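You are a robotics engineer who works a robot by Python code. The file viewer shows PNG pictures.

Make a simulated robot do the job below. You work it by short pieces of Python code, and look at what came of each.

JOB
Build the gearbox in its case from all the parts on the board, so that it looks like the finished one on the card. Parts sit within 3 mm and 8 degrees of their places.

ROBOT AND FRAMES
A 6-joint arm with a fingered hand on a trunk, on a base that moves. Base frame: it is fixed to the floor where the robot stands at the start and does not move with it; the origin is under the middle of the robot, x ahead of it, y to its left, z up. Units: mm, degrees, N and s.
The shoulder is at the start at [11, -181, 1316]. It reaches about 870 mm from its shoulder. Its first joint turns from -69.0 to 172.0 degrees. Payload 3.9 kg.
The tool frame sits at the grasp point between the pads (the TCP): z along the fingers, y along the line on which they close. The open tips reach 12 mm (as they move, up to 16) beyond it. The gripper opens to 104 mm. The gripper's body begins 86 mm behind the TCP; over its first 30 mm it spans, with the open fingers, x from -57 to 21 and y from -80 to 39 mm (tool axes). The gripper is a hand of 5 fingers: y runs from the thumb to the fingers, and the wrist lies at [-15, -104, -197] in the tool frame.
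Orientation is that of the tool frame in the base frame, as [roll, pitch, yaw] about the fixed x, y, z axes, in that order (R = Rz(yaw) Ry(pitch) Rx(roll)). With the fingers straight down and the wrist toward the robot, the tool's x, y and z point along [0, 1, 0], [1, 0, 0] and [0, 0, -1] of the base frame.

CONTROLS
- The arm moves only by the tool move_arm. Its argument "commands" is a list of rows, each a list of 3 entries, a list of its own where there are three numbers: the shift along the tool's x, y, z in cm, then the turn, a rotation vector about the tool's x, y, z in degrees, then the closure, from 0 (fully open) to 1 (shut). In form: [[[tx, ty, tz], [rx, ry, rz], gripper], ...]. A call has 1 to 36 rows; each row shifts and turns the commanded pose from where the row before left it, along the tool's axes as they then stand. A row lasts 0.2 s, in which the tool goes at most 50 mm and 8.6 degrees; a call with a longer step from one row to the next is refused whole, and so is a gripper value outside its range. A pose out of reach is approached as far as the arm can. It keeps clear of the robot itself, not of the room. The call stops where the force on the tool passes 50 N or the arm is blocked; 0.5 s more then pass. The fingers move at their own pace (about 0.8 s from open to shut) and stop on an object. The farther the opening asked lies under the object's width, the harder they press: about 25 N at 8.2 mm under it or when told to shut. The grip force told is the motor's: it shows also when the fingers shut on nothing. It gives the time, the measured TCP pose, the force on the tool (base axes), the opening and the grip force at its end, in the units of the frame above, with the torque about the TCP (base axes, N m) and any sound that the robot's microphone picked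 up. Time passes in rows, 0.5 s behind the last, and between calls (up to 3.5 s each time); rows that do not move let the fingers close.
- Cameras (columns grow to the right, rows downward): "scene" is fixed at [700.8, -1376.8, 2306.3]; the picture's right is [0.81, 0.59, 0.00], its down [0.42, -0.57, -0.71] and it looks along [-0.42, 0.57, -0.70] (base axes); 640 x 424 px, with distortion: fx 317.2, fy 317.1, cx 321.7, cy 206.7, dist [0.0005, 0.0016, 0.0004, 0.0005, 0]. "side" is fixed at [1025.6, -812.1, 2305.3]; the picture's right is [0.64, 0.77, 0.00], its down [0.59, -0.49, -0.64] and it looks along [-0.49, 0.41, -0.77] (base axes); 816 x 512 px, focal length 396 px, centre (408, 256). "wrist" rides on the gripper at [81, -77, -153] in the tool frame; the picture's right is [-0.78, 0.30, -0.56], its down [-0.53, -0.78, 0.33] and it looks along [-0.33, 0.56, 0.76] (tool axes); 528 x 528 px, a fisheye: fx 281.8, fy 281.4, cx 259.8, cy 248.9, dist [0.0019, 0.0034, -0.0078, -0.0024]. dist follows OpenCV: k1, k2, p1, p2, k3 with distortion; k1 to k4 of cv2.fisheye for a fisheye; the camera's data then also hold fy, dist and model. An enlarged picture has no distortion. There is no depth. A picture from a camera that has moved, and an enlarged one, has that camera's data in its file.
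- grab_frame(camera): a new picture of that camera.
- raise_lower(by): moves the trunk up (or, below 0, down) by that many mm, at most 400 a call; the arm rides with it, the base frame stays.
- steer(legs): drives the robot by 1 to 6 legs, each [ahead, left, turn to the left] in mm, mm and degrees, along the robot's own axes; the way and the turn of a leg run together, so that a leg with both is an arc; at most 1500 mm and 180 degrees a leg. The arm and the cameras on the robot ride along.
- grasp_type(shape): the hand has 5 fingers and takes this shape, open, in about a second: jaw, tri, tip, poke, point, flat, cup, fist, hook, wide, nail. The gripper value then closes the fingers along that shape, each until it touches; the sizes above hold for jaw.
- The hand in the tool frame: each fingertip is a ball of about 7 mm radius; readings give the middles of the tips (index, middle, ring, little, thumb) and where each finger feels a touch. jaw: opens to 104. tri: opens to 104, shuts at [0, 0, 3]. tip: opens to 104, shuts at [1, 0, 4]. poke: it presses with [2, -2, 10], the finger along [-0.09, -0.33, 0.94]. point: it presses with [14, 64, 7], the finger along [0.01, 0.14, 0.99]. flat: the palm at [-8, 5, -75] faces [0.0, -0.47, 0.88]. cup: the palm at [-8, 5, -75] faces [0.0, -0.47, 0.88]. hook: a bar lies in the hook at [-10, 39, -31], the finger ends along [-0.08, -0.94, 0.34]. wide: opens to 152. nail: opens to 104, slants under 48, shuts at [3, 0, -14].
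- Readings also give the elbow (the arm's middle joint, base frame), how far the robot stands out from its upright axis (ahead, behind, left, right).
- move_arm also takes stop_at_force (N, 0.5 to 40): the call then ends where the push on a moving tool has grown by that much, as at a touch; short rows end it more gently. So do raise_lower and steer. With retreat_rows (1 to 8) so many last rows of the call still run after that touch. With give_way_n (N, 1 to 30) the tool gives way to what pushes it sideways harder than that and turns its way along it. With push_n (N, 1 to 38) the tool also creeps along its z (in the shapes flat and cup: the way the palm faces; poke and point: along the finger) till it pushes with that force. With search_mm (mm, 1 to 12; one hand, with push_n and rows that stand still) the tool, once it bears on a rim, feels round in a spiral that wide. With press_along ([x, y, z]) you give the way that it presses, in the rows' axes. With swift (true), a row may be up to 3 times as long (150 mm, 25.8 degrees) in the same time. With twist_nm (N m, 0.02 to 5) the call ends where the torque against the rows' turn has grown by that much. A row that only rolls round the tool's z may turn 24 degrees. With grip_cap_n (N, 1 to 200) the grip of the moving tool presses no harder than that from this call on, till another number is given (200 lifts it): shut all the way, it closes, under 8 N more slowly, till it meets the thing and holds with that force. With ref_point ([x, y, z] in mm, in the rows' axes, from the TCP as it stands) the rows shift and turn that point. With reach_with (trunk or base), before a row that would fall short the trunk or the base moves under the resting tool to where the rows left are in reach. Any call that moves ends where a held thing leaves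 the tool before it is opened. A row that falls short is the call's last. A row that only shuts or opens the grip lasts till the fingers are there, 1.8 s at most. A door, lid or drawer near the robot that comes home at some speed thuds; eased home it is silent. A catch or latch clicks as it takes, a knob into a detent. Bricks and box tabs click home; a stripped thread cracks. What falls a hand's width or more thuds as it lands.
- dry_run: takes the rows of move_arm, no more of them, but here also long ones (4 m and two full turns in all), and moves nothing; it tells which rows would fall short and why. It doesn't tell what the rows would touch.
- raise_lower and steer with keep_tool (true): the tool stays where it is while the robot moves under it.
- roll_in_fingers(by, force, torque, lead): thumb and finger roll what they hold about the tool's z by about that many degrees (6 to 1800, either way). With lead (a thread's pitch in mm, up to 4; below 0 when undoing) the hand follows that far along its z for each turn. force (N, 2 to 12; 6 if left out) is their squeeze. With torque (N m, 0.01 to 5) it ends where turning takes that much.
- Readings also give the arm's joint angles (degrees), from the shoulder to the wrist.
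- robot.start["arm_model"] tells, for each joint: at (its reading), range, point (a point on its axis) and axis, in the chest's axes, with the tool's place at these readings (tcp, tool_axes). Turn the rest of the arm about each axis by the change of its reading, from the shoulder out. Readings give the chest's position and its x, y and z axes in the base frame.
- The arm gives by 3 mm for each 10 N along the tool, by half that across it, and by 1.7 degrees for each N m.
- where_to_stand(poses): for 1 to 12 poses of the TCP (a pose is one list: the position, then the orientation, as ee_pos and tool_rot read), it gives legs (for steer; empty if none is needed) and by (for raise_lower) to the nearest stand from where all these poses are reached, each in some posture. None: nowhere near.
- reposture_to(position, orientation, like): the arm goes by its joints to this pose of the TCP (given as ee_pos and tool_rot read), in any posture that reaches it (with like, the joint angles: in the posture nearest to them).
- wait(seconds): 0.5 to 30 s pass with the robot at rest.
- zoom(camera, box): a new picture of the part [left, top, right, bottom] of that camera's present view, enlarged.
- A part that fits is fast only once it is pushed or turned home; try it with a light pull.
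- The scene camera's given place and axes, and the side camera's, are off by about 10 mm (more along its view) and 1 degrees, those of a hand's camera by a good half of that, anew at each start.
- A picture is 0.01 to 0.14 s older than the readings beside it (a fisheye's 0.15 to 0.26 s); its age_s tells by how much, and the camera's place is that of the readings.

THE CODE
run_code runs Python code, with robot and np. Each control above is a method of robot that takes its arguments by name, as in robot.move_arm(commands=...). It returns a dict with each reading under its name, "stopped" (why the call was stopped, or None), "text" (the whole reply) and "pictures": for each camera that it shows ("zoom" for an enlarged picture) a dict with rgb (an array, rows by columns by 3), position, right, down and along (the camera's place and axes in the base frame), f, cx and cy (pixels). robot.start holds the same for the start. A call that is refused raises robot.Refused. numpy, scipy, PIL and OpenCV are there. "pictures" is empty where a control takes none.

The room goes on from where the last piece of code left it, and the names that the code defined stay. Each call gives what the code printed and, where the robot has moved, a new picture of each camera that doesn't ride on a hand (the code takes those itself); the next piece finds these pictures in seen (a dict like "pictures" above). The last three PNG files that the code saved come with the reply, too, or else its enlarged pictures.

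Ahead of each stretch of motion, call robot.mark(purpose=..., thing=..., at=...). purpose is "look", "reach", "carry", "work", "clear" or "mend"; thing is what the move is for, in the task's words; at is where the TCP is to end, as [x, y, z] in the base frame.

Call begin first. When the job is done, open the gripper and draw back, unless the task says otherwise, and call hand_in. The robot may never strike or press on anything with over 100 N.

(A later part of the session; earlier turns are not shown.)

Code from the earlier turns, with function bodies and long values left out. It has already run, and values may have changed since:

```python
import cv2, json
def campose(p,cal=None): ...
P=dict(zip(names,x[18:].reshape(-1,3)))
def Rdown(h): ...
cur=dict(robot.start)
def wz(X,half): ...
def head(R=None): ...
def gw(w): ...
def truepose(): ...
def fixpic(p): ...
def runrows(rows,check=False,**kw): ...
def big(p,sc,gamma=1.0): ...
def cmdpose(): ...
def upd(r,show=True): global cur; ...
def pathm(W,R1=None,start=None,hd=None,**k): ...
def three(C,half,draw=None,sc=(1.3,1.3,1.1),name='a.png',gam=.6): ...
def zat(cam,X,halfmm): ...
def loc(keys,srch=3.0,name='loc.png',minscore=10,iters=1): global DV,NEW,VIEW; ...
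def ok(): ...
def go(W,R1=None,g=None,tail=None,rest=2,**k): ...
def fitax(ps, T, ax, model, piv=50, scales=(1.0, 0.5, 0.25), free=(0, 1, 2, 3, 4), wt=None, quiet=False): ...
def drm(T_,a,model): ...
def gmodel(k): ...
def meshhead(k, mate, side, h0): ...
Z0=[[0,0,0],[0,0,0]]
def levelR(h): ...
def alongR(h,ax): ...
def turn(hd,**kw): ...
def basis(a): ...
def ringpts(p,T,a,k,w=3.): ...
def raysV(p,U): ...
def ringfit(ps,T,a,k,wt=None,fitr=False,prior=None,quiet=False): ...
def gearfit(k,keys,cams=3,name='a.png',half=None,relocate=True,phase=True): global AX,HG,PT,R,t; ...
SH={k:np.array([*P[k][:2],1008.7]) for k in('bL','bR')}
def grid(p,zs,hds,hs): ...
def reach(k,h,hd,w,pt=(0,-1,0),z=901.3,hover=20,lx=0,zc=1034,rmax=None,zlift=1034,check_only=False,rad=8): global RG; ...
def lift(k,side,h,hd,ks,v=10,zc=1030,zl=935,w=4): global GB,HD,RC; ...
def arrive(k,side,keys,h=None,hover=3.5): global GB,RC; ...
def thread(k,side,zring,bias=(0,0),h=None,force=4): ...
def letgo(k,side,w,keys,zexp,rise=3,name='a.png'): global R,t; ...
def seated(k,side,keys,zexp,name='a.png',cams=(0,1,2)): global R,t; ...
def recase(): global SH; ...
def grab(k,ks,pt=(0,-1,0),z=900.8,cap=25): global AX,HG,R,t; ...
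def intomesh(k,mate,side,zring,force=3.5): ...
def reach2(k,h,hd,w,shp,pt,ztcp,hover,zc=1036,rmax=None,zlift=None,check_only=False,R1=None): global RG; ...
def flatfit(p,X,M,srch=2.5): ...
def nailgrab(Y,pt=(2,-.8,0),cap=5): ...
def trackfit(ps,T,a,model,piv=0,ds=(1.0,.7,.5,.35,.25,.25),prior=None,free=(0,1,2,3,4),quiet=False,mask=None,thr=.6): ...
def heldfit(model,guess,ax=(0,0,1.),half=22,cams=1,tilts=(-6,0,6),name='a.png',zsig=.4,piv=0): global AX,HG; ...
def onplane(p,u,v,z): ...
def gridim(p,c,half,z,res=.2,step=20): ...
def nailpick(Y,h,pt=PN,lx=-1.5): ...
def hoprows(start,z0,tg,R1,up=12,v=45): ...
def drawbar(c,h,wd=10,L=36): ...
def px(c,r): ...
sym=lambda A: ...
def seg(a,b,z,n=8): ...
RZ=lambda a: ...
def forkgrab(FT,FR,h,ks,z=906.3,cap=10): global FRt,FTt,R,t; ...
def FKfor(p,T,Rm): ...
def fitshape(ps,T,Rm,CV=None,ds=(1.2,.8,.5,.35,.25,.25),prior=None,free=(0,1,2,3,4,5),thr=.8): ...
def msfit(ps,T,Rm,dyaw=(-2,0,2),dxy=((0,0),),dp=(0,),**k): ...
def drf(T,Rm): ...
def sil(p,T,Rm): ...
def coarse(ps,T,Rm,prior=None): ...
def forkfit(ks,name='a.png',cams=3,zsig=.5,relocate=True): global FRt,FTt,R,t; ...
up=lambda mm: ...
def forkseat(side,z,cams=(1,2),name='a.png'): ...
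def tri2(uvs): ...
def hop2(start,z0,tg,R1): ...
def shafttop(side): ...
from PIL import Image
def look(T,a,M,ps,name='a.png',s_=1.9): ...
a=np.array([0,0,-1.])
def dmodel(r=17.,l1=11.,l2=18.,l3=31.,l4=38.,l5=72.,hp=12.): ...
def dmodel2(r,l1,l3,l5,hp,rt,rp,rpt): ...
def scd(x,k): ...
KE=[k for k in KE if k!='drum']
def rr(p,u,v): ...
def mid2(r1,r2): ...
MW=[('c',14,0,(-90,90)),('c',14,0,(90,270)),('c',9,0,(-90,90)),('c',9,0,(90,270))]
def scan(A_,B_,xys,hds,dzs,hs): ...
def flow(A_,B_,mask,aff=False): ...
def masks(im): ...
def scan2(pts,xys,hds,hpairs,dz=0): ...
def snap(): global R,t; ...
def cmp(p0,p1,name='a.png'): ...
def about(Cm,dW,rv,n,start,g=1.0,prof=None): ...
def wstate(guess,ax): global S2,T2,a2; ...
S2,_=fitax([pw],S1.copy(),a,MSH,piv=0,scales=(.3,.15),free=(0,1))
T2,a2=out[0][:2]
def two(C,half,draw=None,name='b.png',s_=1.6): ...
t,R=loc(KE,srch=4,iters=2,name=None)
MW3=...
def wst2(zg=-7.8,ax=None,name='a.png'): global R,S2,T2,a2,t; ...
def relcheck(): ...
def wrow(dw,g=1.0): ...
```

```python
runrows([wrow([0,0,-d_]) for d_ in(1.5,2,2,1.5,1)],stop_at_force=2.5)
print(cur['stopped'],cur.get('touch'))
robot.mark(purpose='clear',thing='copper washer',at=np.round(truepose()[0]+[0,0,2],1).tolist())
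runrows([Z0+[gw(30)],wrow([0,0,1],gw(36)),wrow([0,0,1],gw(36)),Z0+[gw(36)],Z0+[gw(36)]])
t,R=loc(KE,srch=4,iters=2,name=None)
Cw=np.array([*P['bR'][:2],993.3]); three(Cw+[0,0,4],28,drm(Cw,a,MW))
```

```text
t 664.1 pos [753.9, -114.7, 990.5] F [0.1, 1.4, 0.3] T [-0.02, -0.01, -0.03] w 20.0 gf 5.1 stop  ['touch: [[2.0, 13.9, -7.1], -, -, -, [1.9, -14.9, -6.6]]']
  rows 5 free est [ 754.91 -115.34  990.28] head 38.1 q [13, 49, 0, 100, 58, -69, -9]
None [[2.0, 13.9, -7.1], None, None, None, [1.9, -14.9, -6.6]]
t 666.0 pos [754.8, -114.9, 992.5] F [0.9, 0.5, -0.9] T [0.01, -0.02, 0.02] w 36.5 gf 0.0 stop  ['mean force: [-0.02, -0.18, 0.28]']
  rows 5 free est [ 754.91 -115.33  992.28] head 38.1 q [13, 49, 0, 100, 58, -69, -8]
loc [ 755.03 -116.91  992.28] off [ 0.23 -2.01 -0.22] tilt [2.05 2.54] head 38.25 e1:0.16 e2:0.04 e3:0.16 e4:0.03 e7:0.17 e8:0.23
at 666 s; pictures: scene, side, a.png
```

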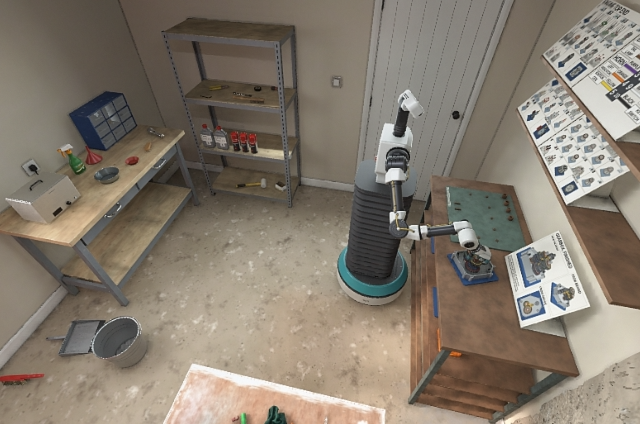

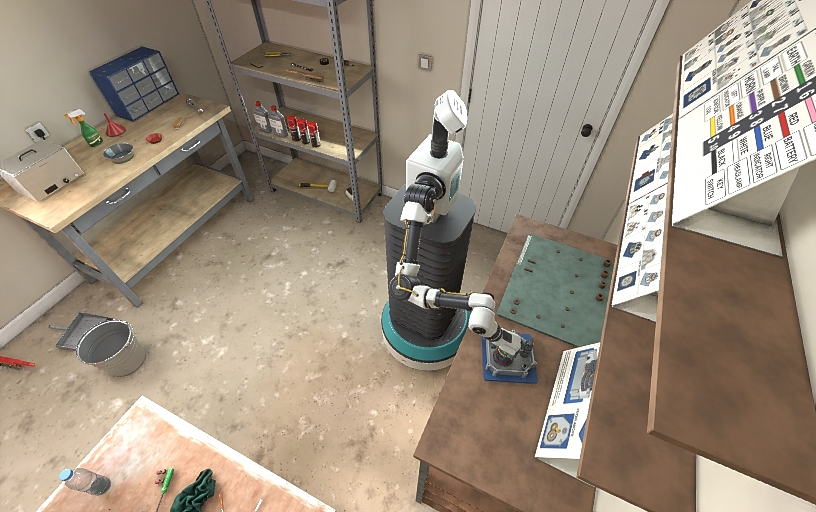

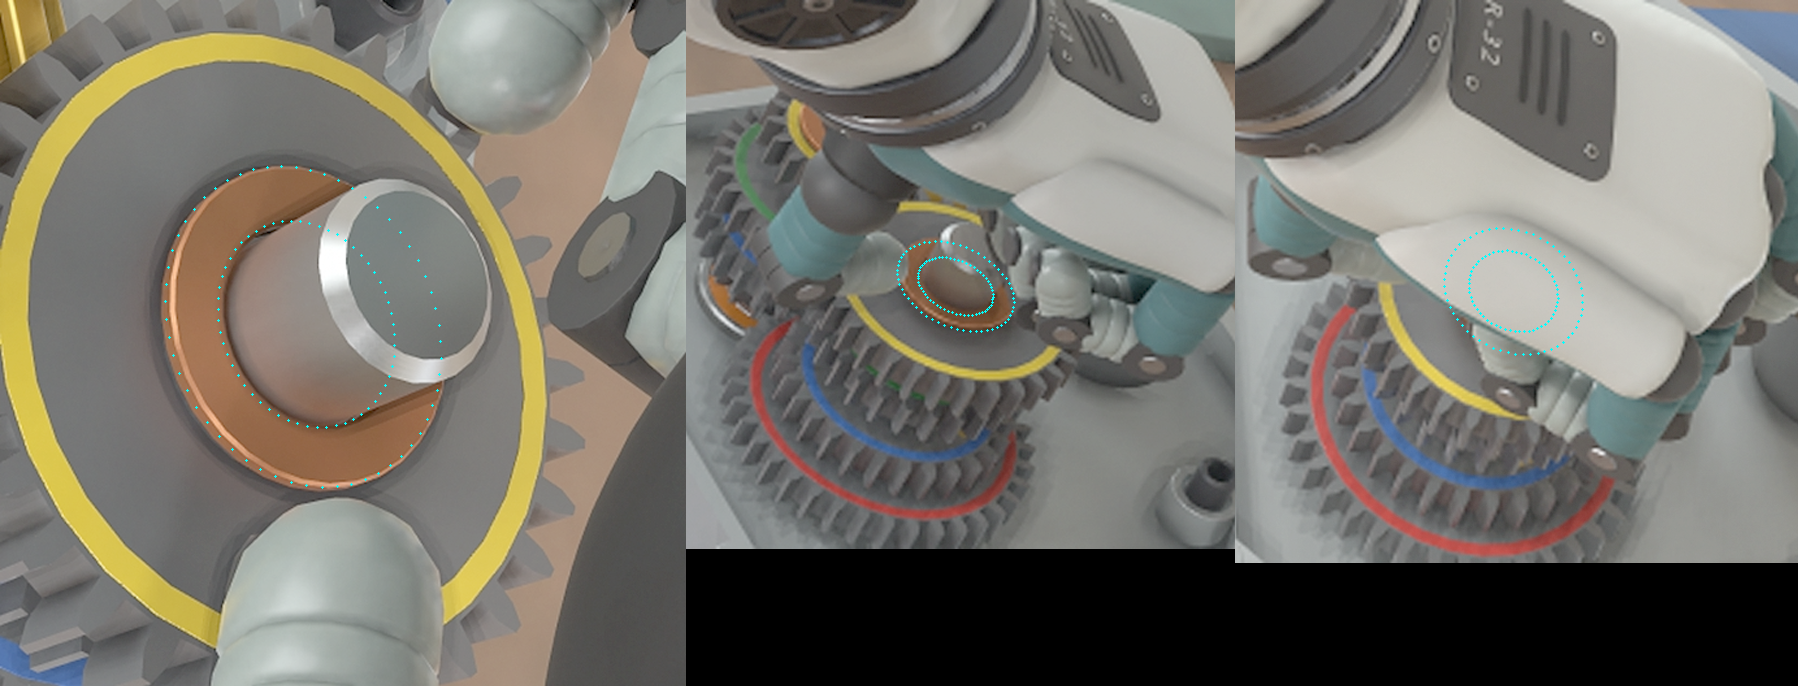

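```python
tc=cmdpose()[0]; end=[650,-20,1100]; W=[[tc[0],tc[1],1040],end]; print(pathm(W,Rdown(38),rspan=(.3,1)))
robot.mark(purpose='clear',thing='gearbox',at=end)
go(W,Rdown(38),0.0,rspan=(.3,1),gspan=(.2,.8),v=30,v0=6,rad=20,far=True,rest=3); ok()
recase(); t,R=loc(KE,srch=4,iters=2,name=None)
Cc=np.array([750,-80,960.])
pw=wz(Cc,105); Image.fromarray(big(pw,1.9,.7)).save('a.png')
two(Cc,75,name='b.png',s_=1.9)
z=robot.zoom(camera='side',box=[495,225,625,355])['pictures']['zoom']['rgb']; Image.fromarray(z).save('c.png')
```

```text
[21, 19, 18, 18, 18, 15, 13]
t 669.1 pos [649.1, -21.4, 1101.1] F [0.8, -0.1, 0.4] T [-0.02, 0.02, 0.02] w 96.7 gf 0.1 stop  ['mean force: [0.36, -0.28, 0.05]']
  rows 12 free est [ 650.  -20. 1100.] q [17, 44, 0, 131, 51, -96, 16]
case [-4.47 -5.51  1.06] e1:0.4 e2:0.6 e4:2.2 e5:1.1 e6:1.1 e7:0.3 e8:0.3 e1:0.6 e2:2.6 e4:0.4 e5:0.2 e6:0.7 e7:1.0 e8:0.2
case moved [-0.17  1.55  0.  ]
loc [ 649.96  -20.65 1099.97] off [ 0.86  0.75 -1.13] tilt [0.2  0.07] head 37.87 e1:0.21 e2:0.04 e3:0.21 e6:0.15 e7:0.04 e8:0.12
at 673 s; pictures: scene, side, a.png, c.png
```

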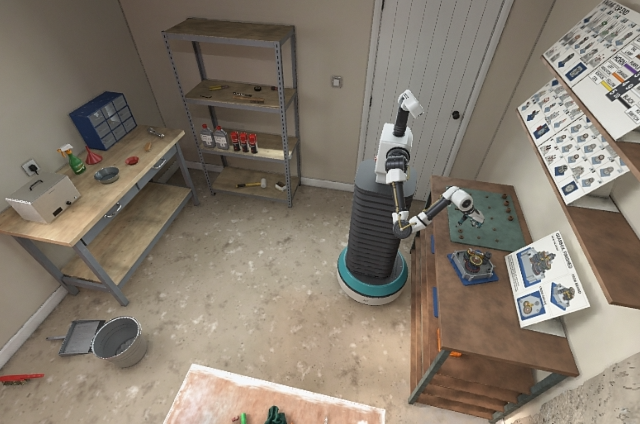

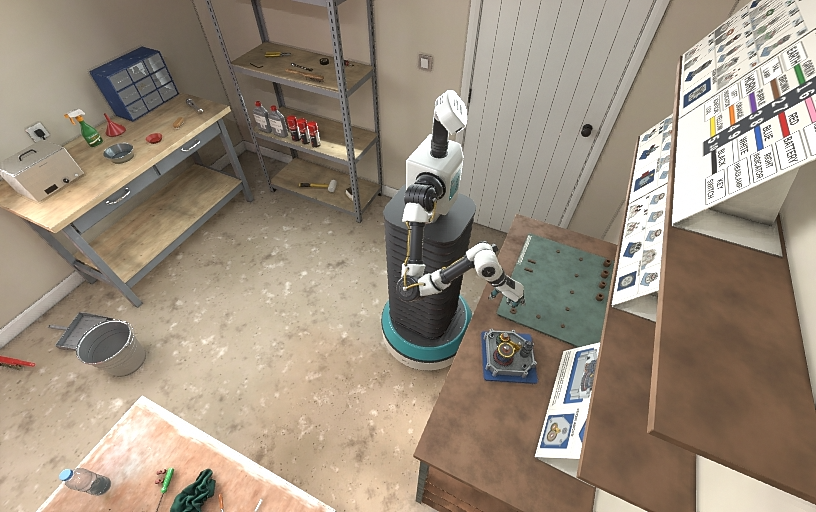

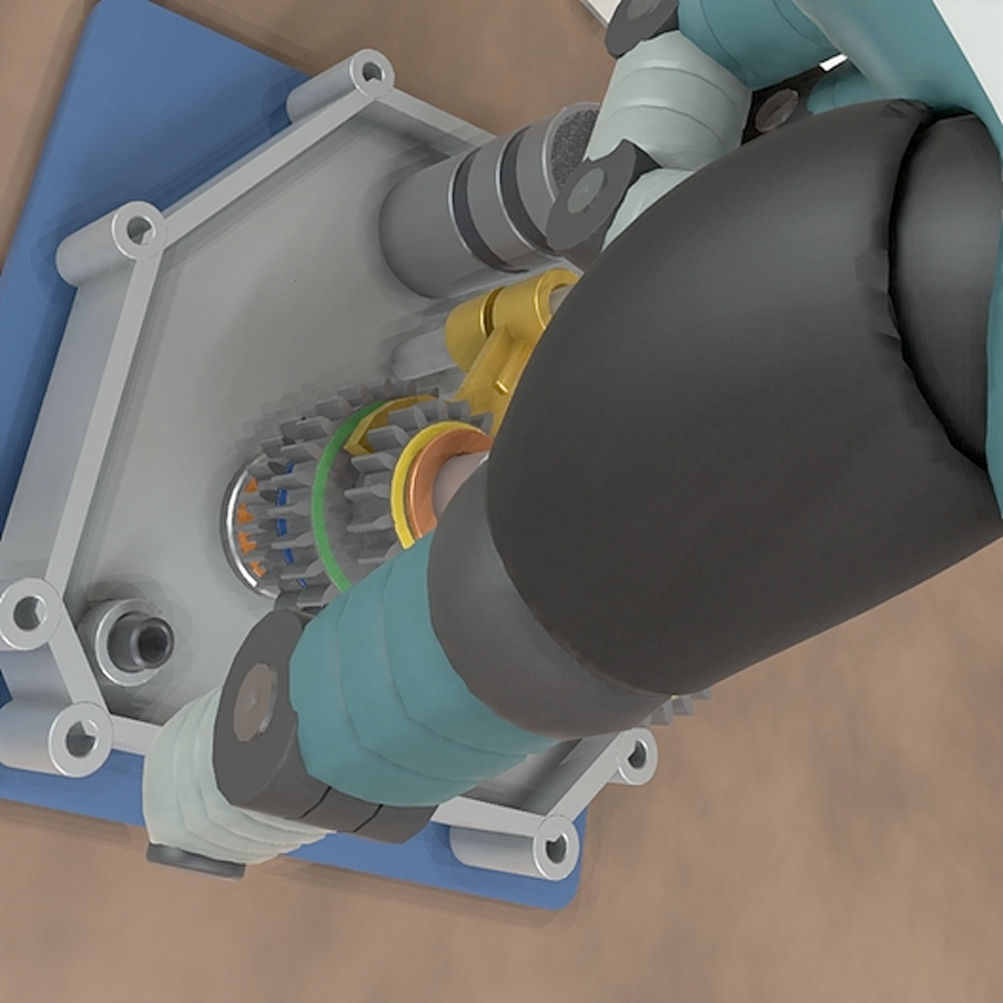

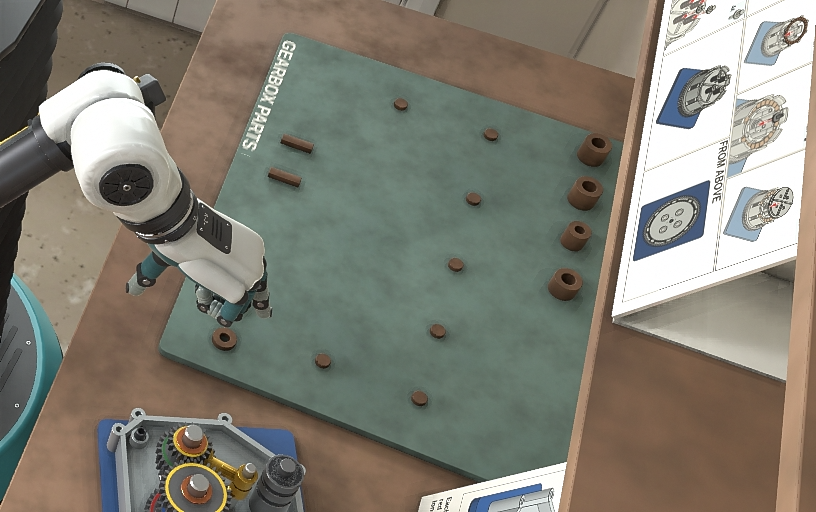

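```python
pa0=[zat('scene',Cc,75),zat('side',Cc,75)]; oP=P['bR'].copy()
upd(robot.wait(seconds=4))
pa1=two(Cc,75,name='b.png',s_=1.9)
Image.fromarray(np.hstack([cv2.resize(np.clip(128+3*(q['rgb'].astype(int)-p['rgb']),0,255).astype(np.uint8),(768,500)) for p,q in zip(pa0,pa1)])).save('a.png')
recase()
z=robot.zoom(camera='scene',box=[510,238,570,288])['pictures']['zoom']['rgb']; Image.fromarray(np.ascontiguousarray(np.rot90(cv2.resize(z,None,fx=1.7,fy=1.7,interpolation=cv2.INTER_CUBIC)))).save('c.png')
```

```text
t 678.8 pos [648.6, -21.3, 1100.6] F [-0.4, -0.7, 0.3] T [0.03, -0.01, -0.01] w 96.7 gf 0.0 stop  ['mean force: [0.11, -0.03, -0.03]']
case [-4.54 -5.49  1.06] e1:0.5 e2:0.4 e4:0.7 e5:1.7 e6:1.4 e7:0.6 e8:0.5 e1:0.4 e2:2.5 e4:0.4 e5:0.7 e6:1.1 e7:1.3 e8:0.3
case moved [-0.06  0.03  0.  ]
at 682 s; pictures: scene, side, a.png, c.png
```

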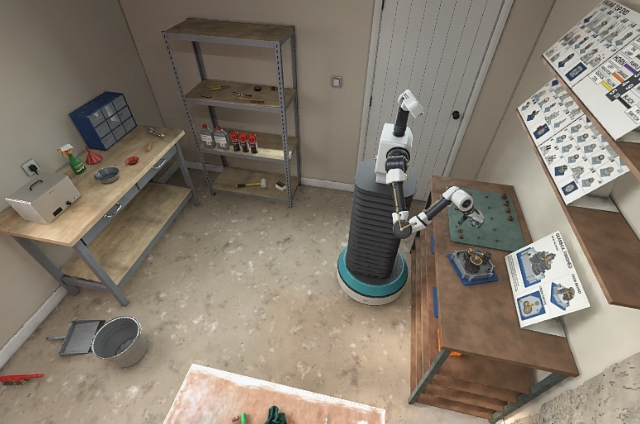

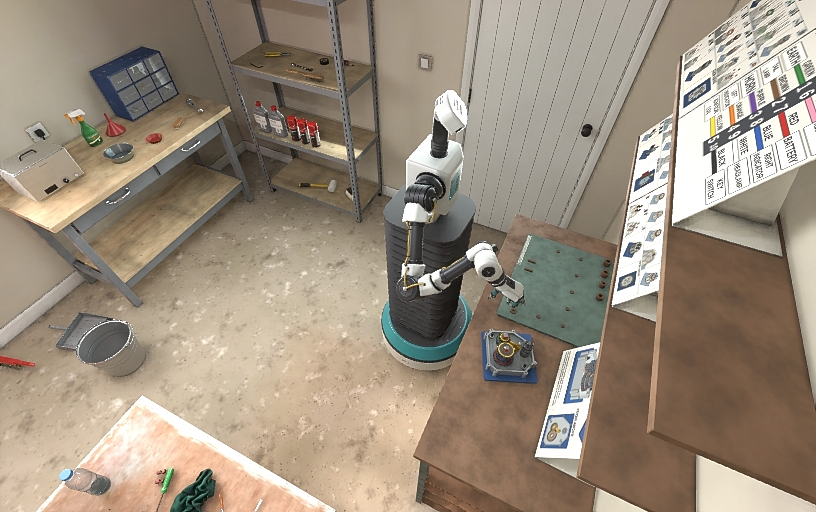

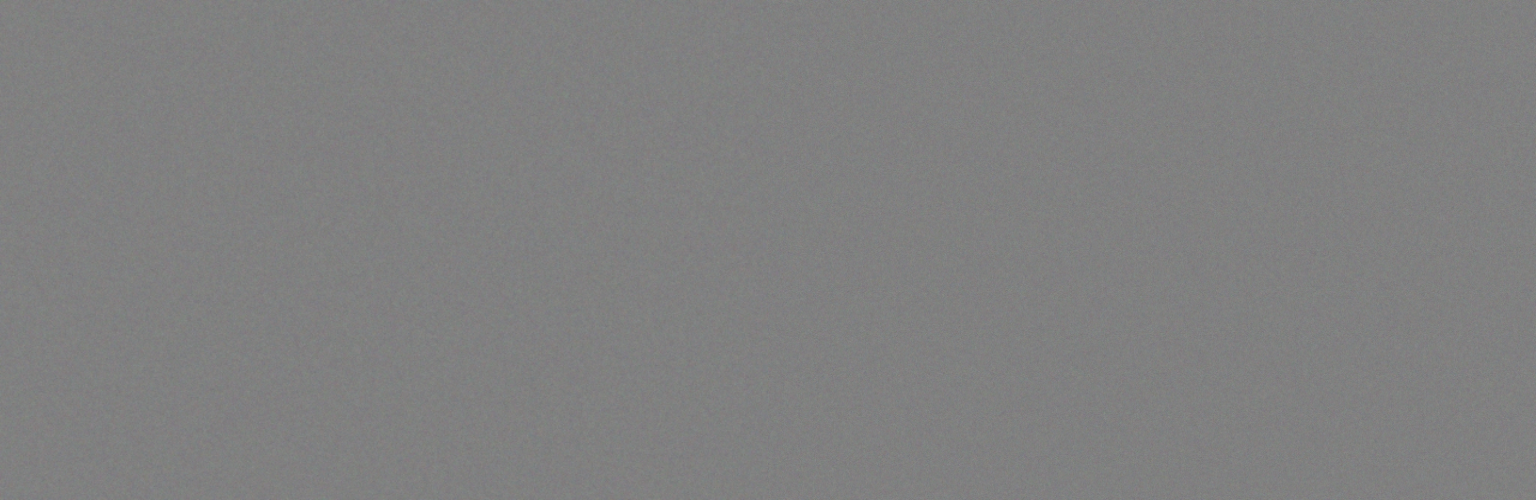

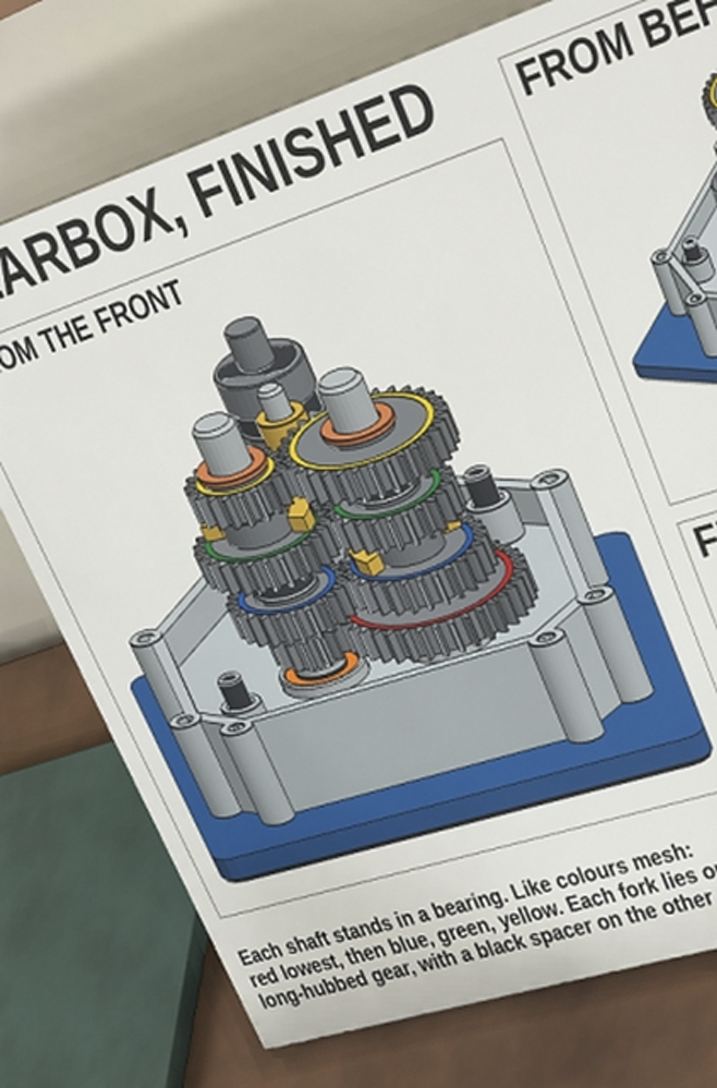

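```python
for k,side,z_ in(('yelS','bL',990.6),('yelL','bR',990.6)):
    seated(k,side,None,z_,cams=(1,2),name=None)
for side in('bL','bR'):
    Cw=np.array([*P[side][:2],993.3]); ps=[zat('scene',Cw,22),zat('side',Cw,22)]
    Tw,aw=fitax(ps,Cw.copy(),a,[('c',13.8,0,(-120,120)),('c',9.2,0,(-80,80))],piv=0,scales=(.4,.2),quiet=True); print('washer',side,Tw-Cw,np.degrees(aw[:2]))
    Ts,as_=fitax(ps,SH[side].copy(),a,[('c',7,0,(0,360)),('c',8.5,1.5,(-80,80)),('s',8.5,3,14)],piv=0,scales=(.4,.2),free=(0,1,2),quiet=True); print('shaft',side,Ts-SH[side])
Cd=np.array([*P['drum'][:2],990.8]); ps=[zat('scene',Cd-[0,0,30],55),zat('side',Cd-[0,0,30],55)]
Td,ad=fitax(ps,Cd.copy(),a,dmodel(17.5,11.1,18,31.1,38,72.1,11.6),piv=30,scales=(.5,.25),quiet=True); print('drum',Td-Cd,np.degrees(ad[:2]))
Image.fromarray(big(zat('scene',Cc,80),1.7,.65)).save('f1.png'); Image.fromarray(big(zat('side',Cc,85),1.4,.65)).save('f2.png')
z=robot.zoom(camera='scene',box=[520,272,585,325])['pictures']['zoom']['rgb']; Image.fromarray(np.ascontiguousarray(np.rot90(cv2.resize(z,None,fx=1.6,fy=1.6,interpolation=cv2.INTER_CUBIC)))).save('f3.png')
```

```text
ring [716.65 -78.31 990.17] tilt [-17.27  10.91] n [0, 0] rms 0.00 r 14.44 offs [0. 0. 0. 0.]
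phase yelS 5.32 of 18.95 contrast 1.03 [16.4, 12.3]
yelS off [ 1.13 -0.88 -0.43]
ring [ 751.94 -111.86  990.16] tilt [-0.15 -0.2 ] n [106, 114] rms 0.19 r 26.44 offs [ 0.  0. -0. -0.]
phase yelL 5.01 of 11.61 contrast 1.94 [5.0, 5.0]
yelL off [ 0.07 -0.11 -0.44]
washer bL [ 0.22 -0.42  0.69] [-0.23  3.19]
shaft bL [-0.11 -0.06 -0.16]
washer bR [0.16 0.01 0.  ] [-0.01  1.25]
shaft bR [ 0.15 -0.27  0.29]
drum [ 0.03 -0.04  0.2 ] [ 0.18 -0.1 ]
at 688 s; pictures: f1.png, f2.png, f3.png
```

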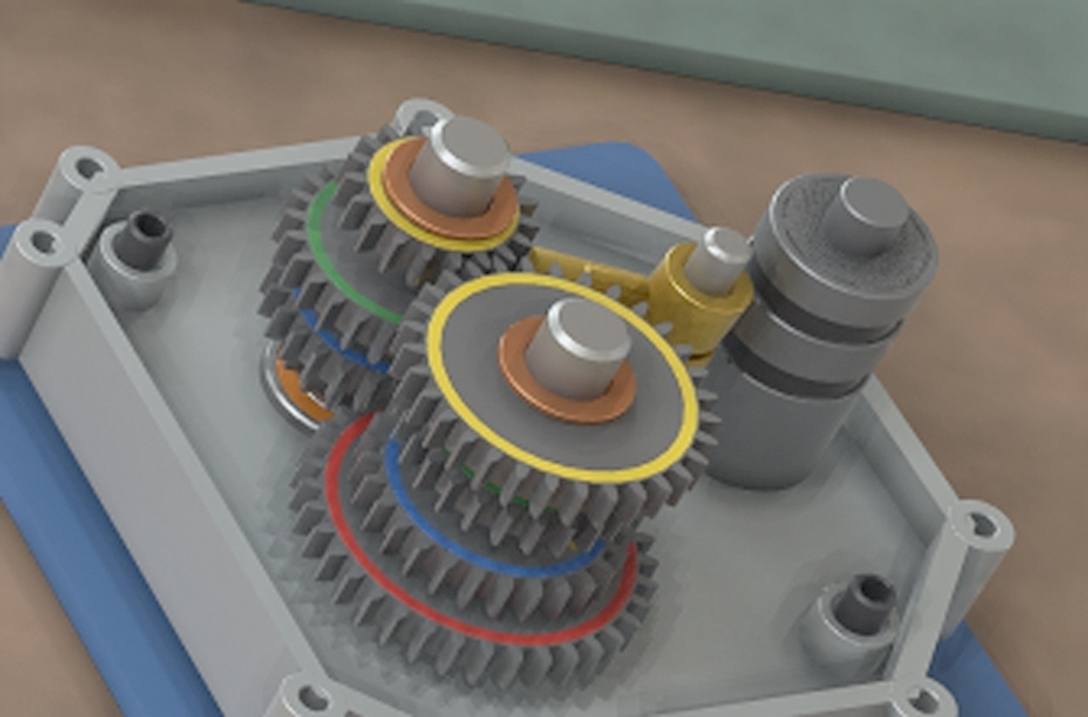

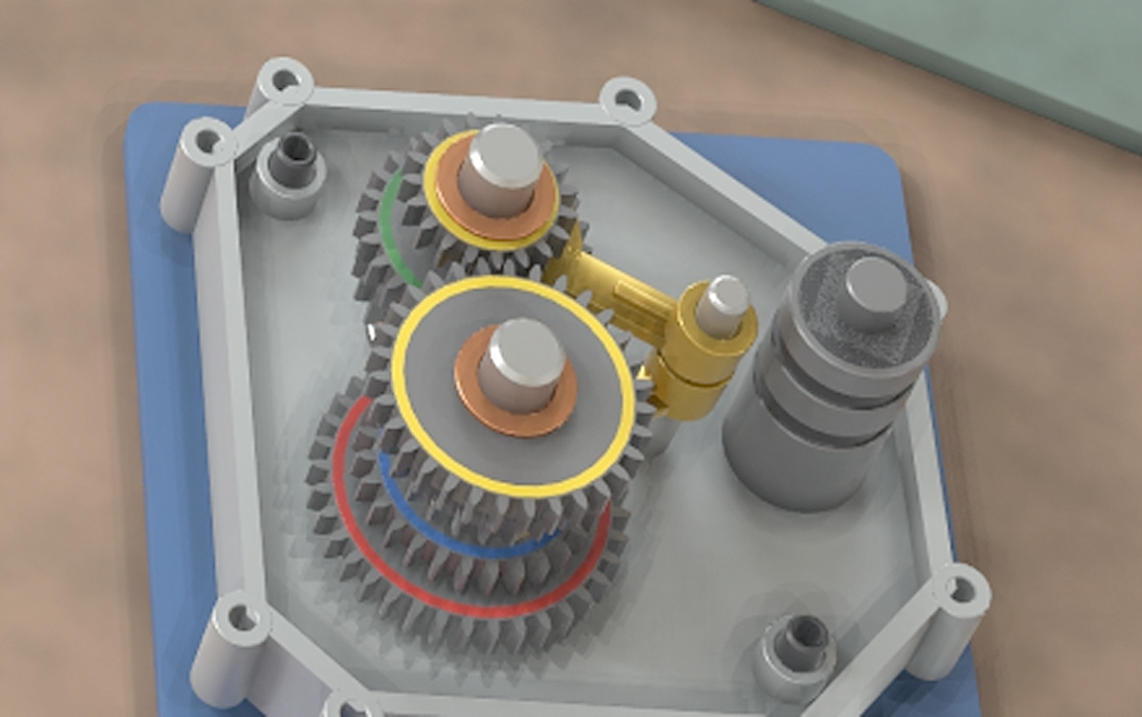

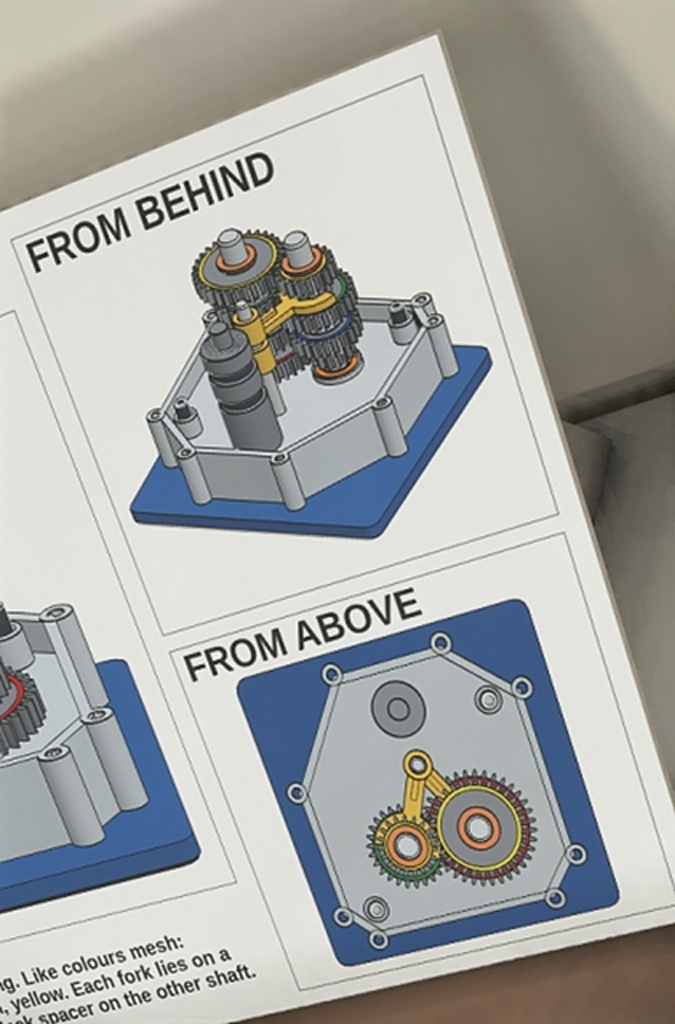

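Request:
hand_in()

```text
Handed in.
```

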